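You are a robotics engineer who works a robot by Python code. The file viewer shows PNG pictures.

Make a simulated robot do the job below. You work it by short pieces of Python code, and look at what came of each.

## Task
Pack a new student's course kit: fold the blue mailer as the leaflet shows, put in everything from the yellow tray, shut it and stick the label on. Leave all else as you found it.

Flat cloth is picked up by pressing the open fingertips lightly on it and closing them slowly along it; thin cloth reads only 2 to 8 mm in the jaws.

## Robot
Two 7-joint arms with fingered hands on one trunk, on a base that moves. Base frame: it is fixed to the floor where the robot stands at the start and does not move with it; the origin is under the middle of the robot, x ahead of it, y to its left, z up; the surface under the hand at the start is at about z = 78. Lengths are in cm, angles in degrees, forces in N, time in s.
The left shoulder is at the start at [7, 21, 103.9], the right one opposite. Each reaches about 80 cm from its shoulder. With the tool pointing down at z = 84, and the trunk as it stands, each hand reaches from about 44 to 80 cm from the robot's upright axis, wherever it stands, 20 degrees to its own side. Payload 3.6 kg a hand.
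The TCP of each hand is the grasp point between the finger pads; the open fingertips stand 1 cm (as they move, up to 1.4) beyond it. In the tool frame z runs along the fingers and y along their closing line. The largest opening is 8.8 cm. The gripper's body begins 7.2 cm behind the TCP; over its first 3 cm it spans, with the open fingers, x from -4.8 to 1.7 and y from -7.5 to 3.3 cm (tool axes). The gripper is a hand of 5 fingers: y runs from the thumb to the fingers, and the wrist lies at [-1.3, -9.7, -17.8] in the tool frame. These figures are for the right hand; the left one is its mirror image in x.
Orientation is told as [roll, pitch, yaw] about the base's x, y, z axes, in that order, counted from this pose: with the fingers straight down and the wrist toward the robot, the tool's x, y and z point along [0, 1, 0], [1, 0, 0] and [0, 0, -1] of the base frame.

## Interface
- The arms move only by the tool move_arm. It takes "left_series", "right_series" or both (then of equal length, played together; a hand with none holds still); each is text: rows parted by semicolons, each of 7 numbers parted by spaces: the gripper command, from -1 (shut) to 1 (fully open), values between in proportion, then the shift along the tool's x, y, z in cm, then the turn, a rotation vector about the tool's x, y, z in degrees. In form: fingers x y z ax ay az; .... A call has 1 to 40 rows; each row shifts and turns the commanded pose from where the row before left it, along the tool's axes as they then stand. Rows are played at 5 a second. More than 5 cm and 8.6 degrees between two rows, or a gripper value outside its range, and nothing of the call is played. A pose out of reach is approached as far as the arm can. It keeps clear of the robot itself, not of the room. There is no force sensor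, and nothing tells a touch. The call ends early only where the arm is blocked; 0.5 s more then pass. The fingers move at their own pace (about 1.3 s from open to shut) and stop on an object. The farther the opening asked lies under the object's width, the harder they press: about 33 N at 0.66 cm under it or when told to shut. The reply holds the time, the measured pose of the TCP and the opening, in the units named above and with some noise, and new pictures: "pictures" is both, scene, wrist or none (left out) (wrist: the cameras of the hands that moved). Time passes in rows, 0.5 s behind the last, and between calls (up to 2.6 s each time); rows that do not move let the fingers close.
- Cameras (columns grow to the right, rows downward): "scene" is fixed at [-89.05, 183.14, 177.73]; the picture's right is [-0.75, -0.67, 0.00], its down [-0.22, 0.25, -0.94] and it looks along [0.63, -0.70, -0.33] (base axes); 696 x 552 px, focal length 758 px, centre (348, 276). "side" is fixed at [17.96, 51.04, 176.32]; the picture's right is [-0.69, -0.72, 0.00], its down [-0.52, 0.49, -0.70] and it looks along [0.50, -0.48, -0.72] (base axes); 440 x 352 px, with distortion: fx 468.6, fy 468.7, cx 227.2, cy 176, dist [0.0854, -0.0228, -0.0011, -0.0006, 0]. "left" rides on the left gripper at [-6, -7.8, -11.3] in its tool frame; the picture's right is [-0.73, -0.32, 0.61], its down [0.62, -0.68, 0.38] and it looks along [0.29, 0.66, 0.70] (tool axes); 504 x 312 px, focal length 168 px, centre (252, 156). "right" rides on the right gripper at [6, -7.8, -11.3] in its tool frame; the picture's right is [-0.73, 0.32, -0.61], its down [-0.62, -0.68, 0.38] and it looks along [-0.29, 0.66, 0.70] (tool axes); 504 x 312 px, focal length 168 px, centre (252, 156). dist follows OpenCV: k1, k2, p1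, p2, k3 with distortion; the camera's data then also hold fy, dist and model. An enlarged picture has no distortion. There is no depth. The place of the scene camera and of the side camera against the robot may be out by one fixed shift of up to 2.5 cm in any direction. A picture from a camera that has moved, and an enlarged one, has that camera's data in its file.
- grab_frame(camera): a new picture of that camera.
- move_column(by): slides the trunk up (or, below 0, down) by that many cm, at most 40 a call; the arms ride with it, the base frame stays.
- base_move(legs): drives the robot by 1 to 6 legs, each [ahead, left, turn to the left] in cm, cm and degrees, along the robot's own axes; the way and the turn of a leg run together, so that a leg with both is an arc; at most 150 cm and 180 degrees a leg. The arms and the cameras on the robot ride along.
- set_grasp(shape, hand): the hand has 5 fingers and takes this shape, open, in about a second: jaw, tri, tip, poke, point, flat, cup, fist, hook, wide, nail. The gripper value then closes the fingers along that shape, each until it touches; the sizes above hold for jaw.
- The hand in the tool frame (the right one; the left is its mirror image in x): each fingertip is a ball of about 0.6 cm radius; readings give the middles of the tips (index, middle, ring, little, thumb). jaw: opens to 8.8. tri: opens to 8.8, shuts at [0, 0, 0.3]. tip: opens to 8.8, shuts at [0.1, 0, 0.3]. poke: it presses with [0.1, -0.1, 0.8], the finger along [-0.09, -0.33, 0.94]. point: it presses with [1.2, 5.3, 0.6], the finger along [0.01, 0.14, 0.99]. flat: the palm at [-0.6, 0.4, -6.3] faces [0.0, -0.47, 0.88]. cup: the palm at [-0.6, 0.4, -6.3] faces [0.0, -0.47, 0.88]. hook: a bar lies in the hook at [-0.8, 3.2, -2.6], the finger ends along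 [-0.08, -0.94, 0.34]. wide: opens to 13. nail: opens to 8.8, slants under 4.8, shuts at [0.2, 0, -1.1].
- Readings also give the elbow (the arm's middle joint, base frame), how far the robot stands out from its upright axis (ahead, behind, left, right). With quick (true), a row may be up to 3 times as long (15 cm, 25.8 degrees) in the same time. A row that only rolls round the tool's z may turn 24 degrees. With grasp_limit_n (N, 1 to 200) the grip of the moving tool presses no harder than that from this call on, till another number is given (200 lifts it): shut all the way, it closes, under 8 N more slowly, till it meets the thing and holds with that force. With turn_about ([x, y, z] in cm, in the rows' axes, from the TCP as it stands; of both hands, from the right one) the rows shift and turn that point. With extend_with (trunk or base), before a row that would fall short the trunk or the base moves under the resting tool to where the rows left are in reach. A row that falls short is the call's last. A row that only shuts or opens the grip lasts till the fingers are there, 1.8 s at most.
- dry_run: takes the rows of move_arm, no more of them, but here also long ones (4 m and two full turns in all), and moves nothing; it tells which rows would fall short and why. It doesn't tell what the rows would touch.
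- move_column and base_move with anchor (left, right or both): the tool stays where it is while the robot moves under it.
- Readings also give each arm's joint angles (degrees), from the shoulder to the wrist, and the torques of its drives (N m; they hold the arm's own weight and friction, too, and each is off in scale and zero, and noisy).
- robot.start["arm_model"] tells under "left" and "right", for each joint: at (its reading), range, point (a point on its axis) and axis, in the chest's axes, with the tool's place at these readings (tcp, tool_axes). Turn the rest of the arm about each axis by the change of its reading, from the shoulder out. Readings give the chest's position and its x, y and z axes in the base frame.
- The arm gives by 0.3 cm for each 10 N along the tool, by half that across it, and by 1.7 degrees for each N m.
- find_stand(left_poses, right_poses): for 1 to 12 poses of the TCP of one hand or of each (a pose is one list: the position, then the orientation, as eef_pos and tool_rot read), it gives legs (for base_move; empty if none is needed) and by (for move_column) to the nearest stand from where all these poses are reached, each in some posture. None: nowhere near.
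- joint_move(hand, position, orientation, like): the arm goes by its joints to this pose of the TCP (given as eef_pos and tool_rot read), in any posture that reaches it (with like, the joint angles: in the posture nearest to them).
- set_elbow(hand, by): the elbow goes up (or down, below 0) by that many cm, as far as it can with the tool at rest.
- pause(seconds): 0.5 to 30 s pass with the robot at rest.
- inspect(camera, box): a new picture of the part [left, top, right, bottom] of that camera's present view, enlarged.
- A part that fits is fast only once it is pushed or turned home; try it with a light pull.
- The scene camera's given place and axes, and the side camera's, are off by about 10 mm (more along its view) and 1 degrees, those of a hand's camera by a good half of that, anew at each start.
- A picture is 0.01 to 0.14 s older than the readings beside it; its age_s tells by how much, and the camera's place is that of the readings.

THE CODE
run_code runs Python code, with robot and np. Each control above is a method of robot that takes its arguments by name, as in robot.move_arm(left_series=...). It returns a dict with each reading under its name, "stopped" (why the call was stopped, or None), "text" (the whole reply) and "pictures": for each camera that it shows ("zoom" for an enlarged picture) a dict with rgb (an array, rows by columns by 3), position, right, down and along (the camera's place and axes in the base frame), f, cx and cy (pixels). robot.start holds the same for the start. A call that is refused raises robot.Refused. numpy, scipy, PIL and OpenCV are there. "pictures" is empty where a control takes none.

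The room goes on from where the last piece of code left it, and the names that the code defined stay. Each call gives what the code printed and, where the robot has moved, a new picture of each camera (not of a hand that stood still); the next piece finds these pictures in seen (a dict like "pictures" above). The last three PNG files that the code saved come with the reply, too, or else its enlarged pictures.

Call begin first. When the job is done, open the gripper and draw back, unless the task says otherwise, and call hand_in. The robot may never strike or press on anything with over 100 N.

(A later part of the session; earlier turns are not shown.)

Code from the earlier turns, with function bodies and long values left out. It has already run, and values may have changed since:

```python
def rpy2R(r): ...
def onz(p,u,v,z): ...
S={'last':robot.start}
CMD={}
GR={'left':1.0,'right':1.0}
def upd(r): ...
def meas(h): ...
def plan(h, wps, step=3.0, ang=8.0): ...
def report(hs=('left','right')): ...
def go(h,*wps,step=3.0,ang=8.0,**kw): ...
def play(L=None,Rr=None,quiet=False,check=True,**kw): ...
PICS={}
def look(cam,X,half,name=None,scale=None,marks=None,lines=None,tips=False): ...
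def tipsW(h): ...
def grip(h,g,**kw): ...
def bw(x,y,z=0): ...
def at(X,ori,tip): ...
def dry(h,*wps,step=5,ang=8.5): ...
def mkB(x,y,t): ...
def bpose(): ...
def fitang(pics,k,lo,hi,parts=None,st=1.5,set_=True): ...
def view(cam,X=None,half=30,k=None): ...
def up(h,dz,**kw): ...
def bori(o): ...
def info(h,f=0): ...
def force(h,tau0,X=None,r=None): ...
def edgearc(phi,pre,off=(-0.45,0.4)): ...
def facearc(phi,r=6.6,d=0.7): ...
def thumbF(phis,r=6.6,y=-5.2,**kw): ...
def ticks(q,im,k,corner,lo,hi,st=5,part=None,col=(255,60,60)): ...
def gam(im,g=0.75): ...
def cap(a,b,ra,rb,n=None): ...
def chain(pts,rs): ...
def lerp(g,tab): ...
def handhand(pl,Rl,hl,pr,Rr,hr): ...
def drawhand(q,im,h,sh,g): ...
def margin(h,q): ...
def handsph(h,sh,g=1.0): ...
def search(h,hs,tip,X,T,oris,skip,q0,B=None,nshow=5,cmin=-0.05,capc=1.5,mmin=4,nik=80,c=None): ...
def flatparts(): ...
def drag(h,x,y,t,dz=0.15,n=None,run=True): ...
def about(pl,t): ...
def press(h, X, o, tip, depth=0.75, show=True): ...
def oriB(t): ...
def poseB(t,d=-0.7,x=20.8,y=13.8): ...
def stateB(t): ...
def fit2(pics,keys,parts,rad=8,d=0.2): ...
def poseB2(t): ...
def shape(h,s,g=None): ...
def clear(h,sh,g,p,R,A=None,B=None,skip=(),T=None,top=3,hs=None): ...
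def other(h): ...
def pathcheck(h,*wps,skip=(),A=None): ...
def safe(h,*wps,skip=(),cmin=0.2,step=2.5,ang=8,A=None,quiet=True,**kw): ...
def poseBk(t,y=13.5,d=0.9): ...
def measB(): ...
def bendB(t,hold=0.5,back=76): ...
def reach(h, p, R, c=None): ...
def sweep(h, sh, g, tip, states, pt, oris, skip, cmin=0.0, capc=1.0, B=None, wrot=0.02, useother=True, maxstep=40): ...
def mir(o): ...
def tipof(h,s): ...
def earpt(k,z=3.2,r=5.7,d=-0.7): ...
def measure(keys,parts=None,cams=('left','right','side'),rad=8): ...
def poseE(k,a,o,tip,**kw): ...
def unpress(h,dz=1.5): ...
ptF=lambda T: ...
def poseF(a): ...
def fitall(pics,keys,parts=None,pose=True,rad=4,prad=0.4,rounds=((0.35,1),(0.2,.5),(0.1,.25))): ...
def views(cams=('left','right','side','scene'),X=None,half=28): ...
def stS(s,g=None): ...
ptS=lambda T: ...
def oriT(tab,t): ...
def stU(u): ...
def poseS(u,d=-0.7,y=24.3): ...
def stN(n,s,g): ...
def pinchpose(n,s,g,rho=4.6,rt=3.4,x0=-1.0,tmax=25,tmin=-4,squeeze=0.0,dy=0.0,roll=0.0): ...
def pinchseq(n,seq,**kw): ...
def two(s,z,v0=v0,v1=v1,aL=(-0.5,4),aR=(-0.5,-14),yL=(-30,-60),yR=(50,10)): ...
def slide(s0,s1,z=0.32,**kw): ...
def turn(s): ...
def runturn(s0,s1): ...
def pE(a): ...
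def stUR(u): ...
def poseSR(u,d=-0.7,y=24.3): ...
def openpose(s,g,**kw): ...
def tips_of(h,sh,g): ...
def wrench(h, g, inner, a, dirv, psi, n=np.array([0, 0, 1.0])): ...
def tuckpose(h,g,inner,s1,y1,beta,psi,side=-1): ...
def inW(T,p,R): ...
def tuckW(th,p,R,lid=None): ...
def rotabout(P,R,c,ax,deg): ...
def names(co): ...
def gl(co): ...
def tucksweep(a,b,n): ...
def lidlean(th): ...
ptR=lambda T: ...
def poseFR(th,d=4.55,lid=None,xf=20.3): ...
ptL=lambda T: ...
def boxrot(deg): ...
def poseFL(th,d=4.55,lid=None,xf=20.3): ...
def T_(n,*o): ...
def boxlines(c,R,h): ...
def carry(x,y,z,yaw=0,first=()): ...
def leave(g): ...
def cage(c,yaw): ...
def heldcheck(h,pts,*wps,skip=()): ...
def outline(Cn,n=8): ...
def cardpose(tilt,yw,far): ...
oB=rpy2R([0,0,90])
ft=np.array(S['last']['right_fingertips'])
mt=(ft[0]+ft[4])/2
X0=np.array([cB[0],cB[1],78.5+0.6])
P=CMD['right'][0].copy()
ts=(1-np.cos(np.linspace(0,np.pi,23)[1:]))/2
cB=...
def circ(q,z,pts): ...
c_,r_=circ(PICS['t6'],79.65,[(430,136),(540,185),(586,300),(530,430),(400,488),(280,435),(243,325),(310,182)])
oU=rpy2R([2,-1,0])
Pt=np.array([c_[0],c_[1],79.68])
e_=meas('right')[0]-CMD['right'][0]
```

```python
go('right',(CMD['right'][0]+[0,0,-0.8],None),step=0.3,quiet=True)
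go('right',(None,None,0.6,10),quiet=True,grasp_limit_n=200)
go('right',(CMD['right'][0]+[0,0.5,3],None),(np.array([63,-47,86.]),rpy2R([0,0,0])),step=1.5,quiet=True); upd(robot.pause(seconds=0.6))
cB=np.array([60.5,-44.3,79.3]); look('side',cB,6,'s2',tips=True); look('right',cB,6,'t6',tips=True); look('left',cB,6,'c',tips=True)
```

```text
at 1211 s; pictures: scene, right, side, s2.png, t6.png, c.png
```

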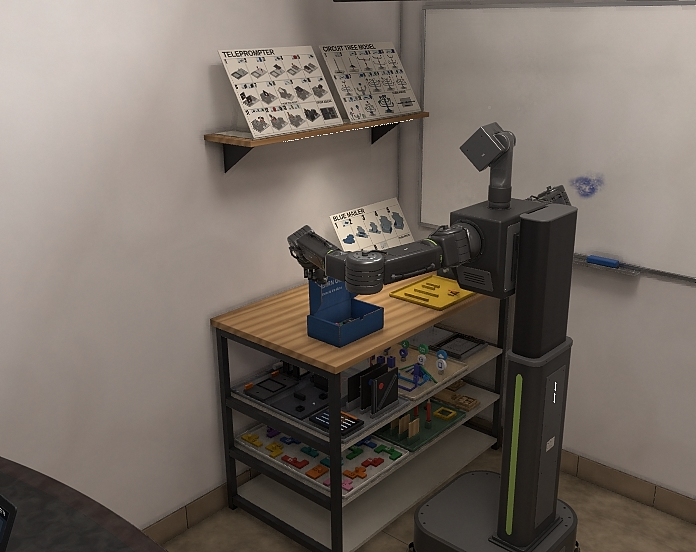

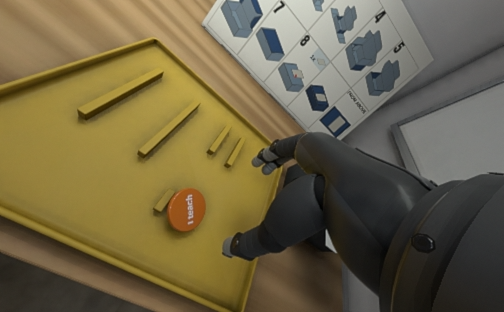

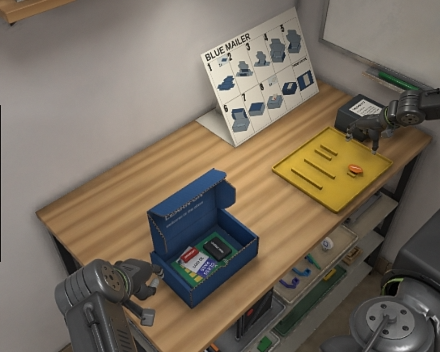

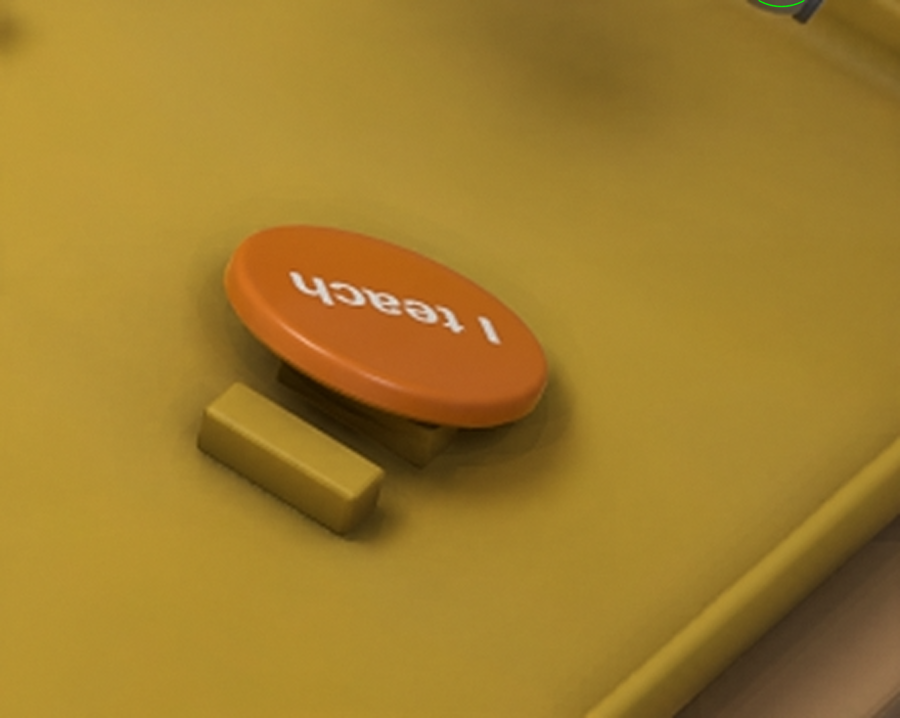

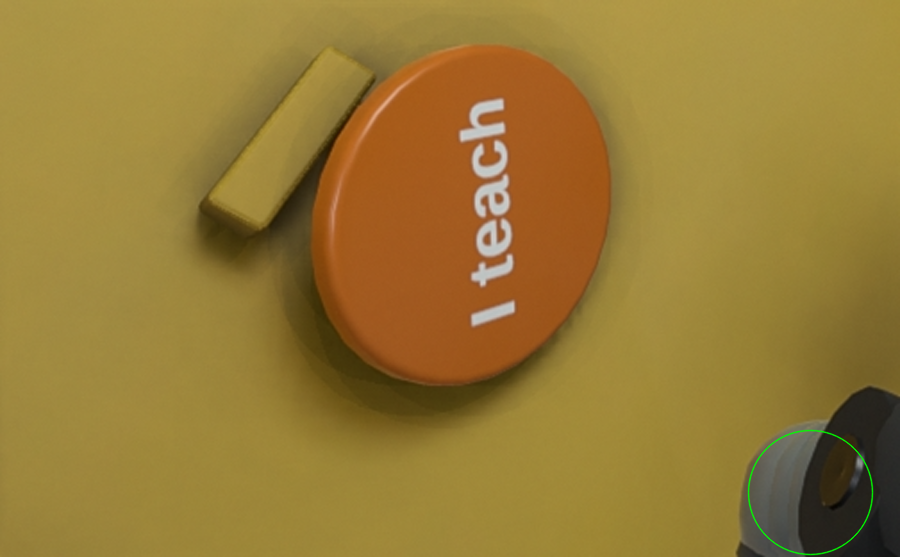

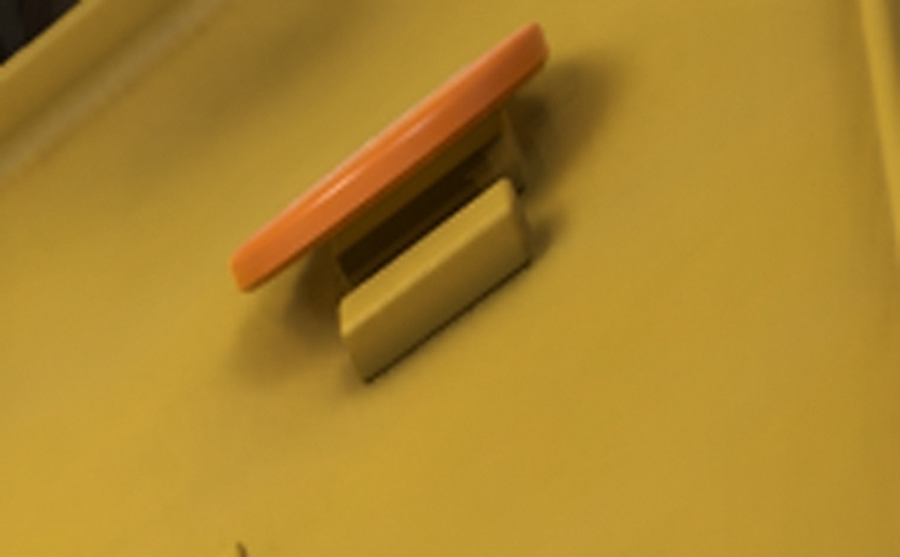

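```python
i_=T_('I',('s2',487,330),('t6',493,313))[0]; h_=T_('h',('s2',312,290),('t6',487,115))[0]; cB=(i_+h_)/2; print(cB)
shape('right','nail',1); grip('right',0.6); upd(robot.pause(seconds=0.7)); ft=np.array(S['last']['right_fingertips']); tT=ft[4]
oD=rpy2R([0,-10,10]); d_=np.array([0.45,-0.89,0]); X0=np.array([cB[0],cB[1],80.2])-d_*3.1
go('right',at(X0+[0,0,2],oD,tT),quiet=True); upd(robot.pause(seconds=0.5)); e_=meas('right')[0]-CMD['right'][0]
go('right',at(X0-e_,oD,tT),step=0.6,quiet=True); print(tipsW('right').round(2)[[0,4]])
go('right',at(X0-e_+d_*1.2-[0,0,0.1],oD,tT),at(X0-e_+d_*2.9-[0,0,0.15],oD,tT),step=0.3,quiet=True); print(tipsW('right').round(2)[[0,4]])
go('right',(CMD['right'][0]+[0,0,2.5],None),(np.array([64,-49,86.]),rpy2R([0,0,0])),step=1.5,quiet=True); upd(robot.pause(seconds=0.5))
cB=np.array([62,-46,79]); look('side',cB,6,'s2',tips=True); look('right',cB,6,'t6',tips=True)
```

```text
I (array([ 60.42, -45.02,  79.37]), np.float64(0.028263913977760957))
h (array([ 62.28, -43.39,  79.97]), np.float64(0.038157873546254106))
[ 61.35 -44.2   79.67]
[[ 68.   -39.89  81.51]
 [ 59.89 -41.33  80.19]]
[[ 69.32 -42.66  81.45]
 [ 61.21 -44.08  80.13]]
at 1223 s; pictures: scene, right, side, s2.png, t6.png
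```

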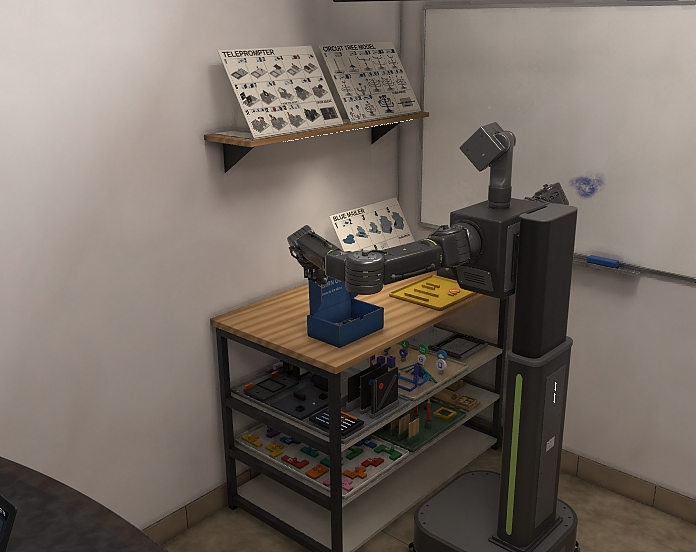

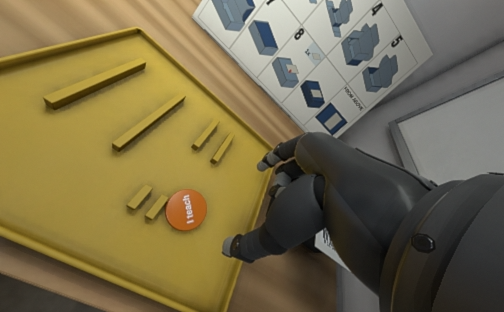

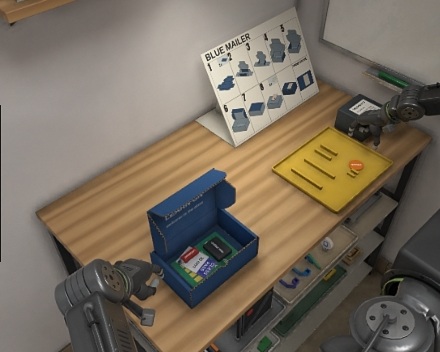

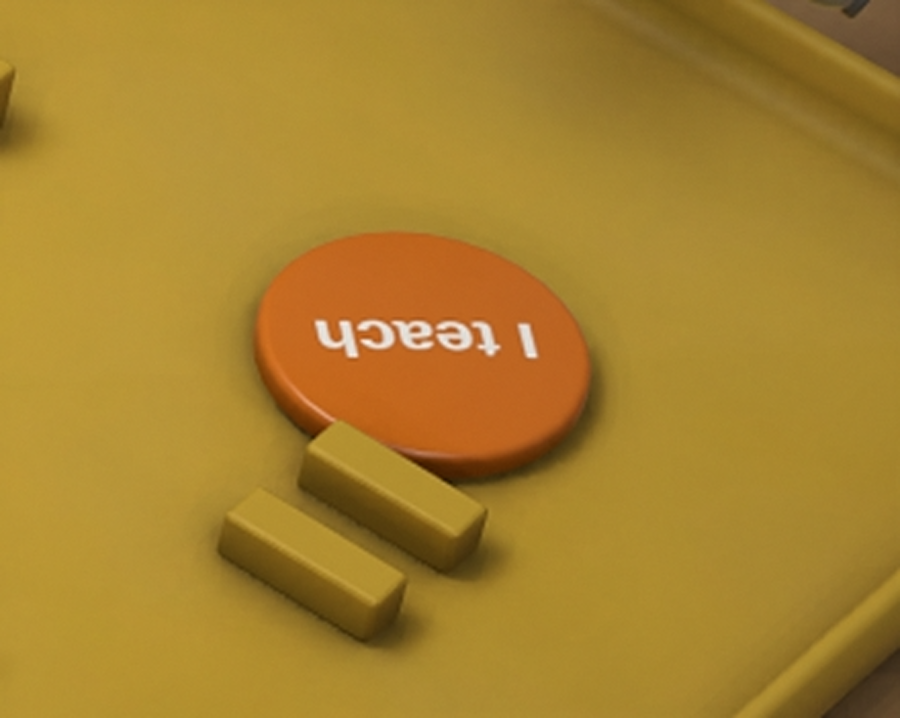

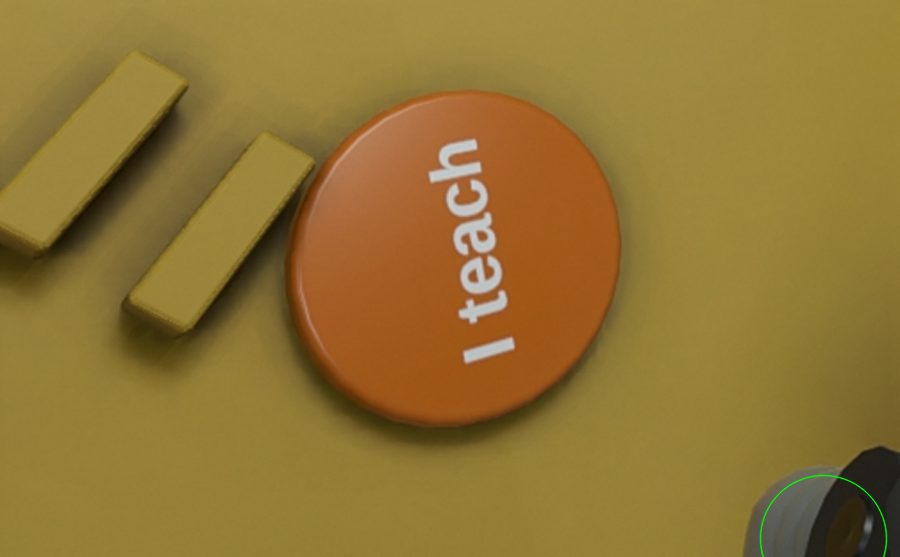

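```python
from scipy.ndimage import gaussian_filter1d
def smooth(h,*wps,vmax=0.75,amax=2.5,**kw):
    ps,gs=plan(h,wps,0.1,0.4); P=np.array([CMD[h][0]]+[p for p,R in ps]); Rs=[CMD[h][1]]+[R for p,R in ps]; n=len(P)
    if n>30:
        ext=np.vstack([2*P[0]-P[25:0:-1],P,2*P[-1]-P[-2:-27:-1]]); P=gaussian_filter1d(ext,8,axis=0)[25:-25]
    N=int(min(40,max(4,np.ceil(n*0.1/vmax*np.pi/2)))); ts=(1-np.cos(np.linspace(0,np.pi,N+1)[1:]))/2*(n-1)
    rows=[(np.array([np.interp(t,np.arange(n),P[:,k]) for k in range(3)]),Rs[int(round(t))]) for t in ts]
    tr=(rows,[GR[h]]*N); play(L=tr,quiet=True,**kw) if h=='left' else play(Rr=tr,quiet=True,**kw)
    w=S['last'][h+'_gripper_width']; print('at',meas(h)[0].round(1),'rows',N,'w',w); return w
c_,r_=circ(PICS['t6'],78.75,[(465,91),(570,125),(620,245),(570,365),(445,425),(330,380),(287,275),(340,145)]); print(c_,r_)
cB=np.array([c_[0],c_[1],78.7]); oB0=rpy2R([0,0,3]); grip('right',0.13,grasp_limit_n=200); upd(robot.pause(seconds=0.8)); ft=np.array(S['last']['right_fingertips']); print(S['last']['right_gripper_width'],ft.tolist())
mt=(ft[0]+ft[4])/2; X0=np.array([cB[0],cB[1],78.5+0.6])
go('right',at(X0+[0,0,2],oB0,mt),quiet=True); upd(robot.pause(seconds=0.5)); e_=meas('right')[0]-CMD['right'][0]; print(e_.round(2))
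go('right',at(X0-e_+[0,0,0.4],oB0,mt),step=0.6,quiet=True); print(tipsW('right').round(2)[[0,4]]); e_=meas('right')[0]-CMD['right'][0]
go('right',at(X0-e_-[0,0,0.42],oB0,mt),step=0.3,quiet=True); print(tipsW('right').round(2)[[0,4]]); report(('right',))
go('right',(None,None,-1,1),quiet=True,grasp_limit_n=5); upd(robot.pause(seconds=0.5)); report(('right',)); print(tipsW('right').round(2)[[0,4]])
smooth('right',(CMD['right'][0]+[0,0,2.6],None),vmax=0.5); print(S['last']['right_fingertips'])
look('side',cB+[0,0,2.3],4,'b',tips=True); look('right',cB+[0,0,2.2],5,'c',tips=True); look('left',cB+[0,0,2.3],5,'a',tips=True)
```

```text
[ 62.51 -46.01] 2.2195736413649203
4.94 [[0.01, 3.05, -1.04], [-0.79, -0.29, -3.99], [-2.08, -0.56, -4.74], [-3.1, -0.7, -5.25], [0.03, -3.1, -1.01]]
[ 0.13  0.11 -0.12]
[[ 65.56 -46.06  79.38]
 [ 59.36 -46.34  79.5 ]]
[[ 65.56 -45.93  79.07]
 [ 59.29 -46.18  79.24]]
right pos [ 62.45 -46.06  78.15] rpy [0.  0.2 3. ] w 4.89 err [-0.04 -0.1   0.37] aerr 0.2 q [81, 74, -124, 92, 45, -16, 53]
right pos [ 62.68 -45.92  78.03] rpy [ 0.1 -0.1  3. ] w 4.11 err [0.19 0.04 0.25] aerr 0.1 q [80, 74, -123, 92, 44, -16, 54]
[[ 65.33 -45.64  79.06]
 [ 60.18 -46.05  79.18]]
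at [ 62.6 -45.9  80.3] rows 9 w 3.93
[[0.14, 2.66, -1.03], [-0.68, -0.18, -4.78], [-2.04, -0.54, -5.45], [-3.11, -0.53, -5.88], [0.08, -2.53, -1.2]]
at 1233 s; pictures: scene, right, side, b.png, c.png, a.png
```

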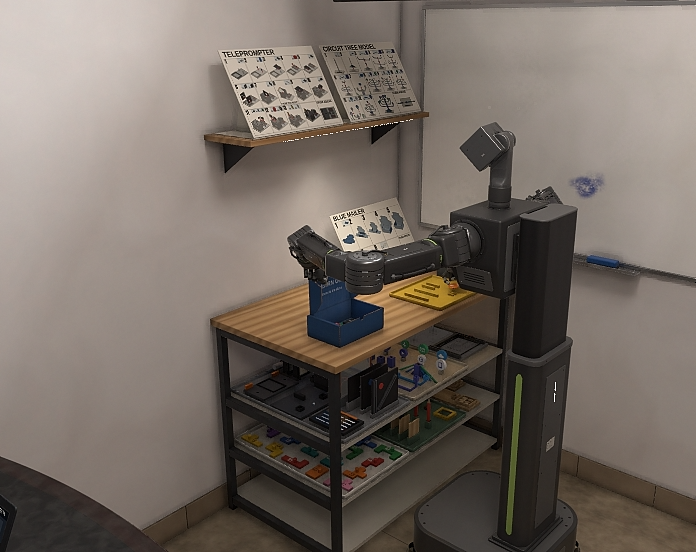

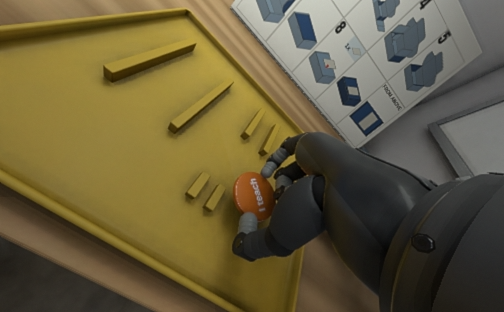

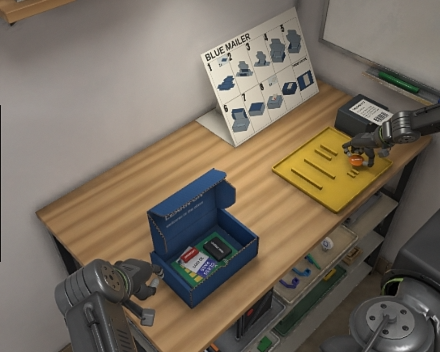

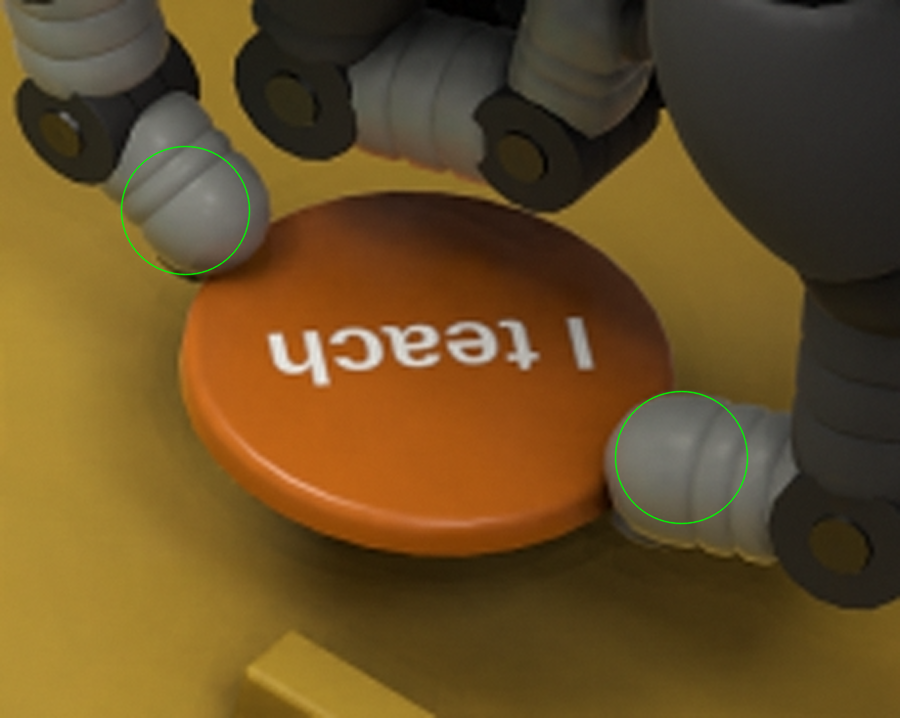

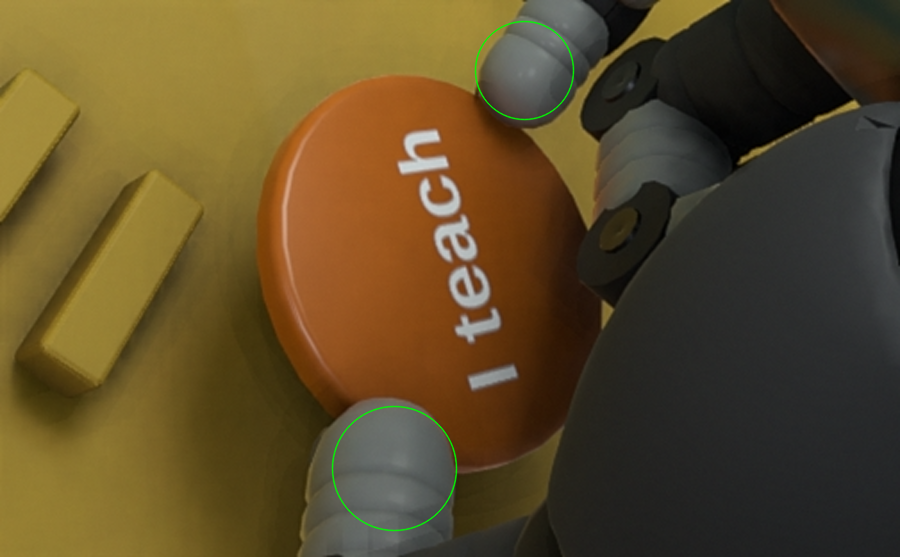

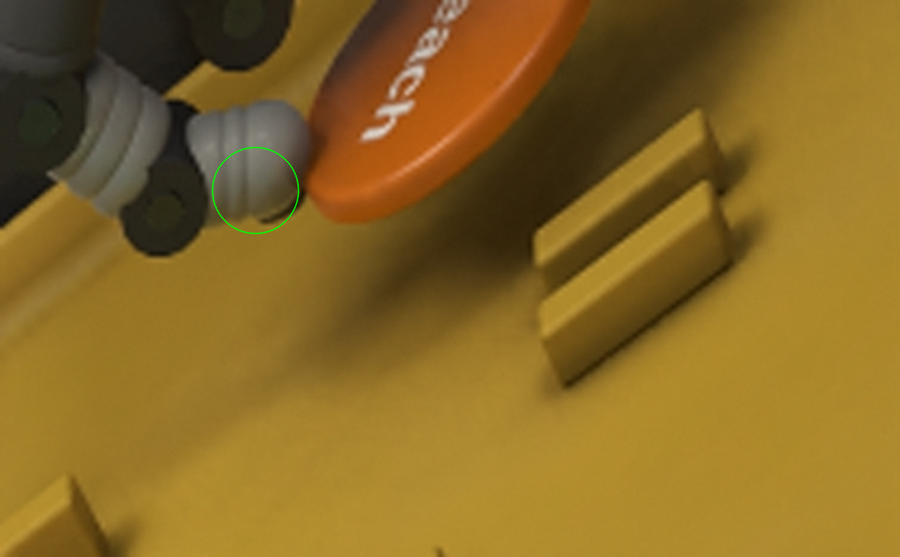

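```python
z0=CMD['right'][0][2]
segs=[[(np.array([62.6,-30,z0]),None)],[(np.array([63,-14,z0]),None)],[(np.array([62.8,-9,83.]),None),(np.array([62.6,-6,87.3]),None)]]
print(pathcheck('right',*[w for s in segs for w in s],skip=[('*','tray')]), dry('right',*[w for s in segs for w in s]))
for s in segs:
    if smooth('right',*s,vmax=0.7)<3: break
print(S['last']['right_fingertips'])
Pm=meas('right')[0]; look('side',Pm,9,'a',tips=True); look('right',Pm+[0,0,0.5],7,'b',tips=True)
o0=bori([0,0,0]); segs2=[[(np.array([62.6,4,87.3]),None),(np.array([66.3,8.5,87.3]),None),(np.array([66.9,11.8,86.5]),None)],[(bw(-1.2,2.7,1.3),None)]]
print(pathcheck('right',*[w for s in segs2 for w in s]), dry('right',*[w for s in segs2 for w in s]))
```

```text
path right (2.67, 't0', 'table', '1/63') other hand (26.3, 'cam', 't0')
dry right 12 ok
(2.67, 26.3) True
at [ 62.6 -30.   80.4] rows 37 w 3.87
at [ 63.1 -13.8  80.3] rows 37 w 3.87
at [62.7 -5.9 87.3] rows 25 w 3.87
[[0.14, 2.51, -1.07], [-0.68, -0.18, -4.78], [-2.04, -0.54, -5.45], [-3.11, -0.53, -5.88], [0.16, -2.53, -1.13]]
path right (1.65, 't0', 'floor', '39/39') other hand (8.8, 'cam', 't0')
dry right 8 ok
(1.65, 8.8) True
at 1253 s; pictures: scene, right, side, a.png, b.png
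```

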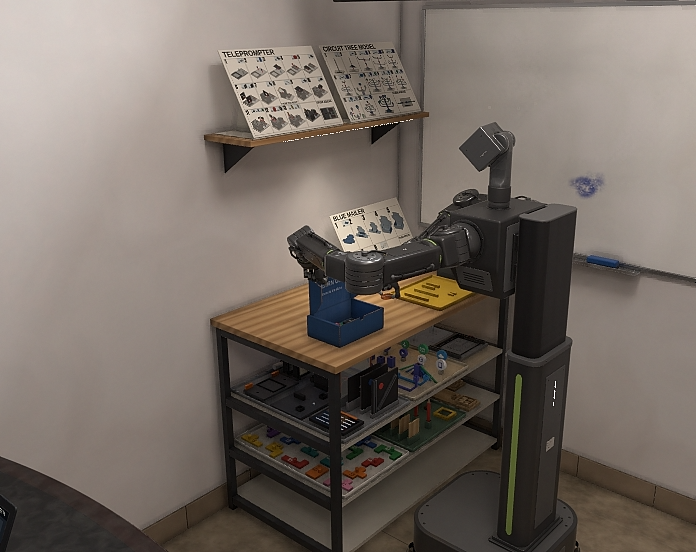

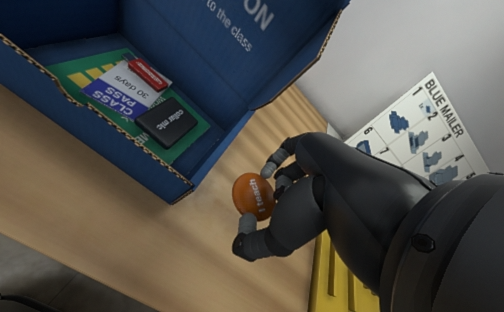

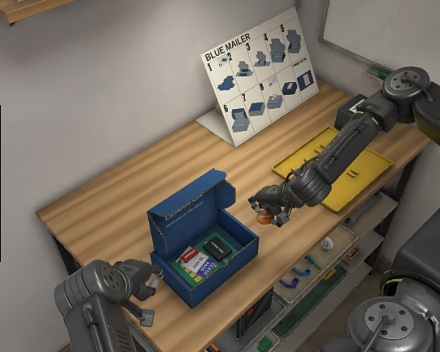

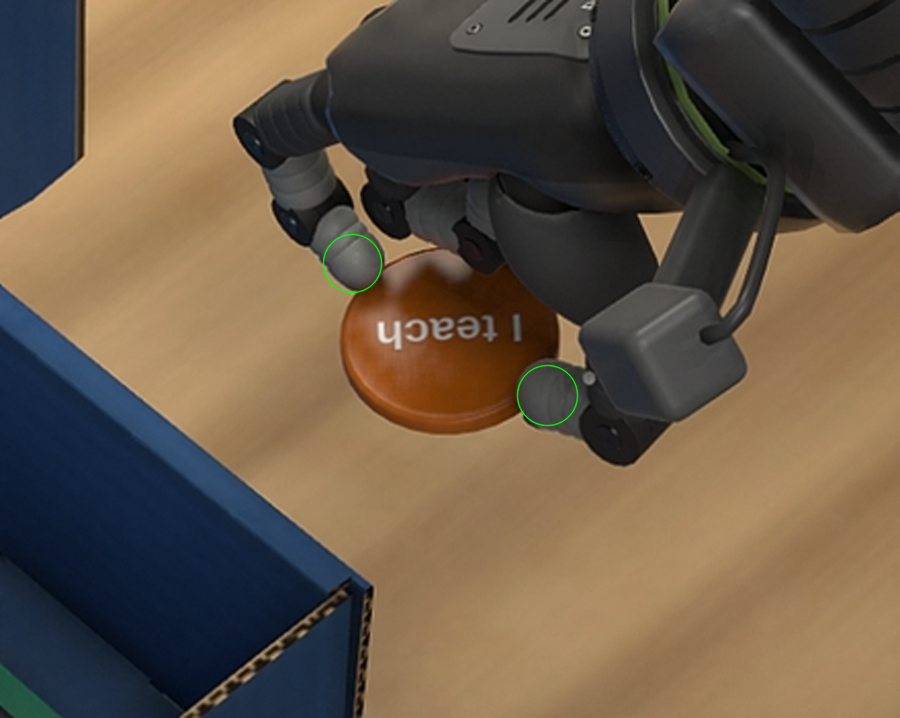

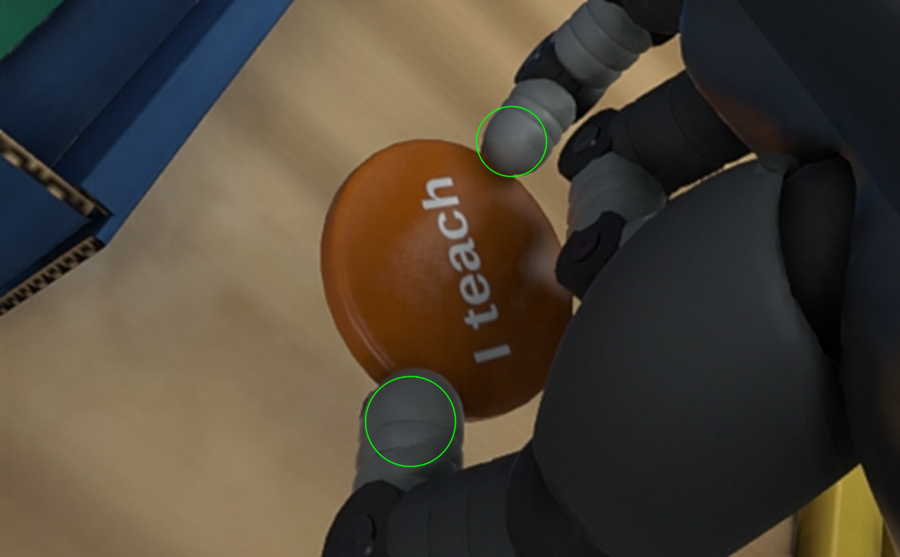

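```python
for s in segs2:
    w_=smooth('right',*s,vmax=0.7)
    if w_<3: break
look('side',bw(0,1,3),12,'a',tips=True)
if w_>3: leave(0.1)
look('side',bw(0,0,2),13,'b',tips=True)
```

```text
at [67.2 11.9 86.5] rows 40 w 3.84
at [67.  12.  79.6] rows 16 w 3.86
path right (0.58, 'f4', 'F', '6/28') other hand (8.1, 'cam', 't0')
at 1271 s; pictures: scene, right, side, a.png, b.png
```

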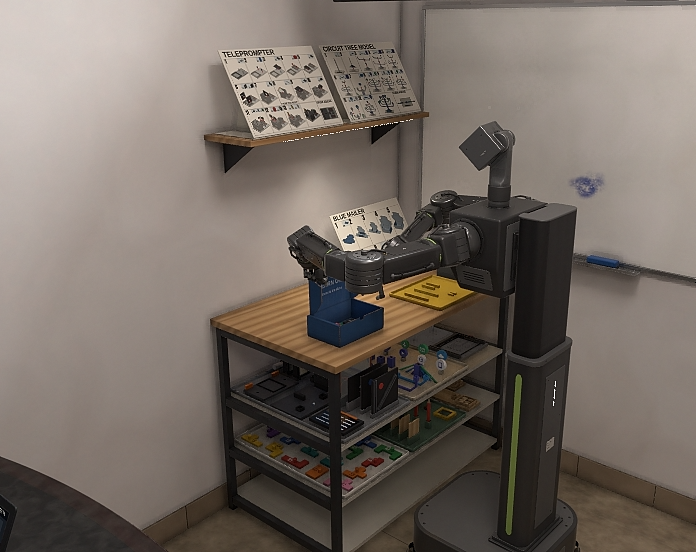

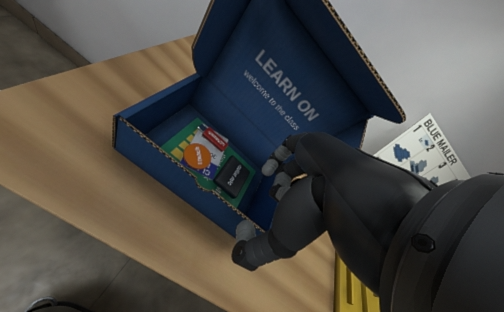

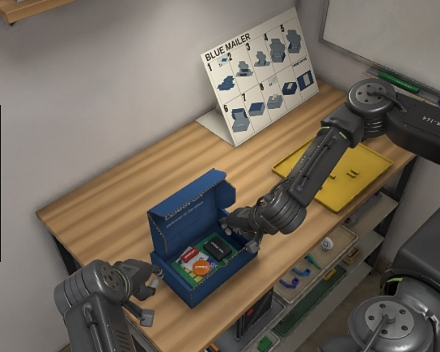

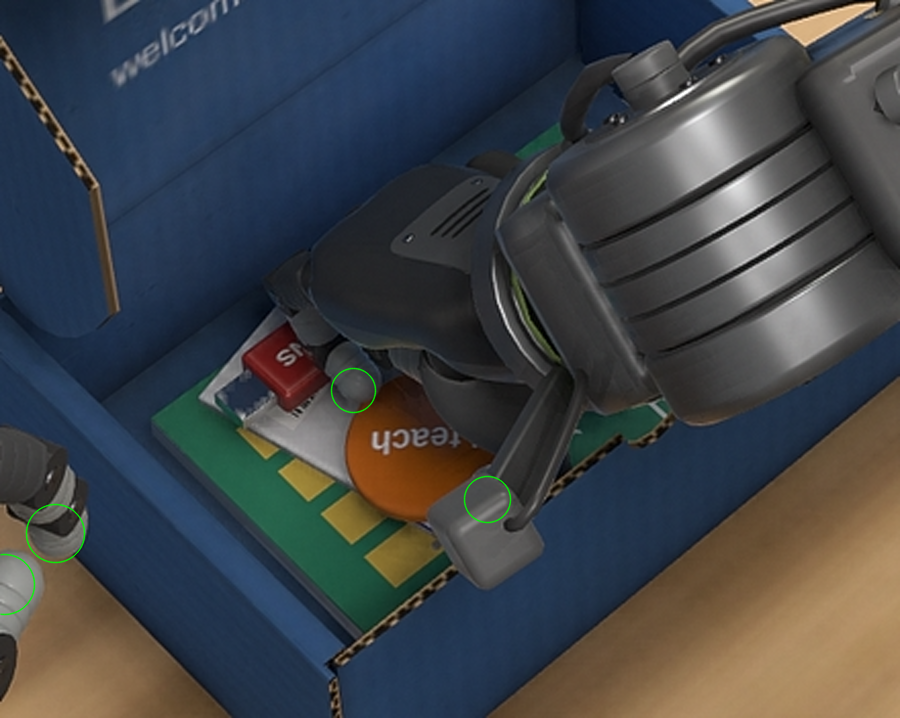

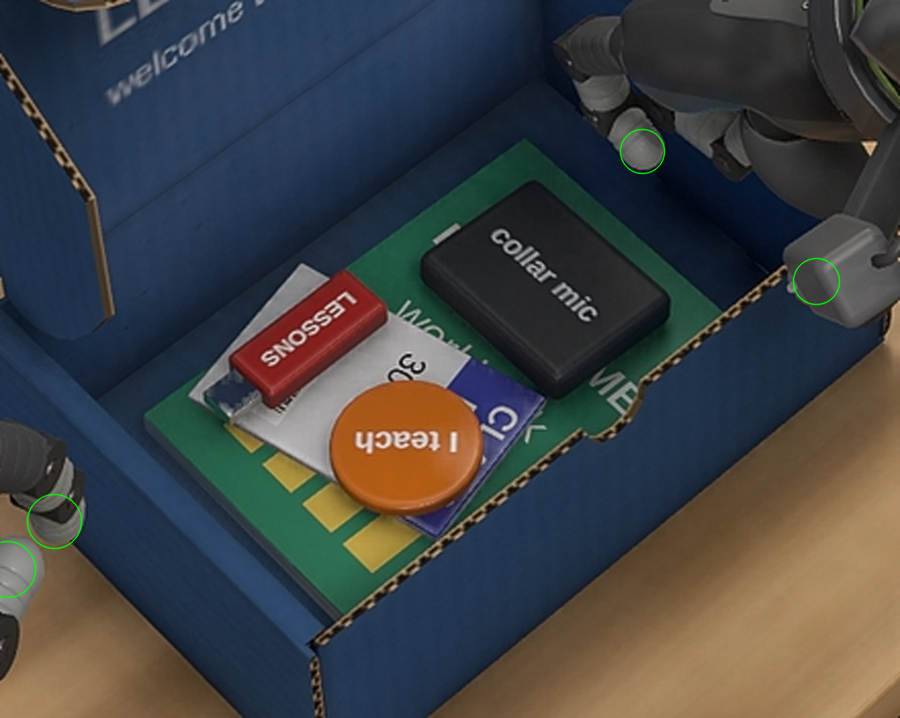

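```python
safe('right',(np.array([58,-14,96.]),rpy2R([0,-10,20]),1),cmin=0.5)
look('side',np.array([67,-40,79]),20,'c')
W=2.3
for ph in [10,20,30,40,50,58]:
    row=[]
    for th in [68,76,84,92,100,109]:
        tl=min(0.052+0.0047*ph,0.28)+(0.06 if ph>22 else 0); tt=0.048+0.0044*(th-56); s_=4.8; r_=11.5
        Ft=tt/s_*100; Fl=max((tl*100-Ft*(s_+14.05*np.cos(np.radians(th))))/r_,0)
        a=np.radians(ph); b=np.radians(ph+th); H=np.array([7.15,7.3]); ul=np.array([-np.sin(a),np.cos(a)]); ut=np.array([-np.sin(b),np.cos(b)])
        fl=Fl*np.array([-np.cos(a),-np.sin(a)]); ft_=Ft*np.array([-np.cos(b),-np.sin(b)]); pl_=H+r_*ul; pt_=H+14.05*ul+s_*ut
        N=W-fl[1]-ft_[1]; Fx=fl[0]+ft_[0]; M=sum(p[0]*f[1]-p[1]*f[0] for p,f in [(pl_,fl),(pt_,ft_)]); row.append('th%d Fl%.1f mu%.2f cop%.1f'%(th,Fl,Fx/N,-M/N))
    print(ph,' | '.join(row))
```

```text
path right (4.78, 'f0', 'fR', '11/30') other hand (16.5, 'cam', 't0')
dry right 5 ok
10 th68 Fl0.0 mu-0.10 cop-2.2 | th76 Fl0.0 mu-0.04 cop-0.9 | th84 Fl0.0 mu0.04 cop0.8 | th92 Fl0.0 mu0.14 cop2.8 | th100 Fl0.0 mu0.24 cop4.9 | th109 Fl0.7 mu0.28 cop5.7
20 th68 Fl0.0 mu-0.02 cop-1.5 | th76 Fl0.0 mu0.06 cop-0.2 | th84 Fl0.0 mu0.15 cop1.5 | th92 Fl0.0 mu0.26 cop3.5 | th100 Fl0.2 mu0.34 cop5.0 | th109 Fl1.2 mu0.36 cop5.5
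30 th68 Fl0.4 mu-0.00 cop-2.0 | th76 Fl0.2 mu0.12 cop-0.1 | th84 Fl0.3 mu0.22 cop1.4 | th92 Fl0.6 mu0.28 cop2.5 | th100 Fl1.2 mu0.33 cop3.4 | th109 Fl2.1 mu0.36 cop4.0
40 th68 Fl0.8 mu0.01 cop-2.5 | th76 Fl0.6 mu0.15 cop-0.6 | th84 Fl0.7 mu0.26 cop0.9 | th92 Fl1.0 mu0.34 cop2.1 | th100 Fl1.6 mu0.40 cop3.0 | th109 Fl2.5 mu0.45 cop3.7
50 th68 Fl1.1 mu0.05 cop-2.5 | th76 Fl0.9 mu0.20 cop-0.9 | th84 Fl1.0 mu0.32 cop0.6 | th92 Fl1.3 mu0.42 cop1.8 | th100 Fl1.9 mu0.50 cop2.8 | th109 Fl2.8 mu0.55 cop3.5
58 th68 Fl1.1 mu0.13 cop-2.1 | th76 Fl0.9 mu0.29 cop-0.6 | th84 Fl1.0 mu0.42 cop0.8 | th92 Fl1.3 mu0.54 cop2.1 | th100 Fl1.9 mu0.63 cop3.1 | th109 Fl2.8 mu0.70 cop3.9
at 1273 s; pictures: scene, right, side, c.png
```

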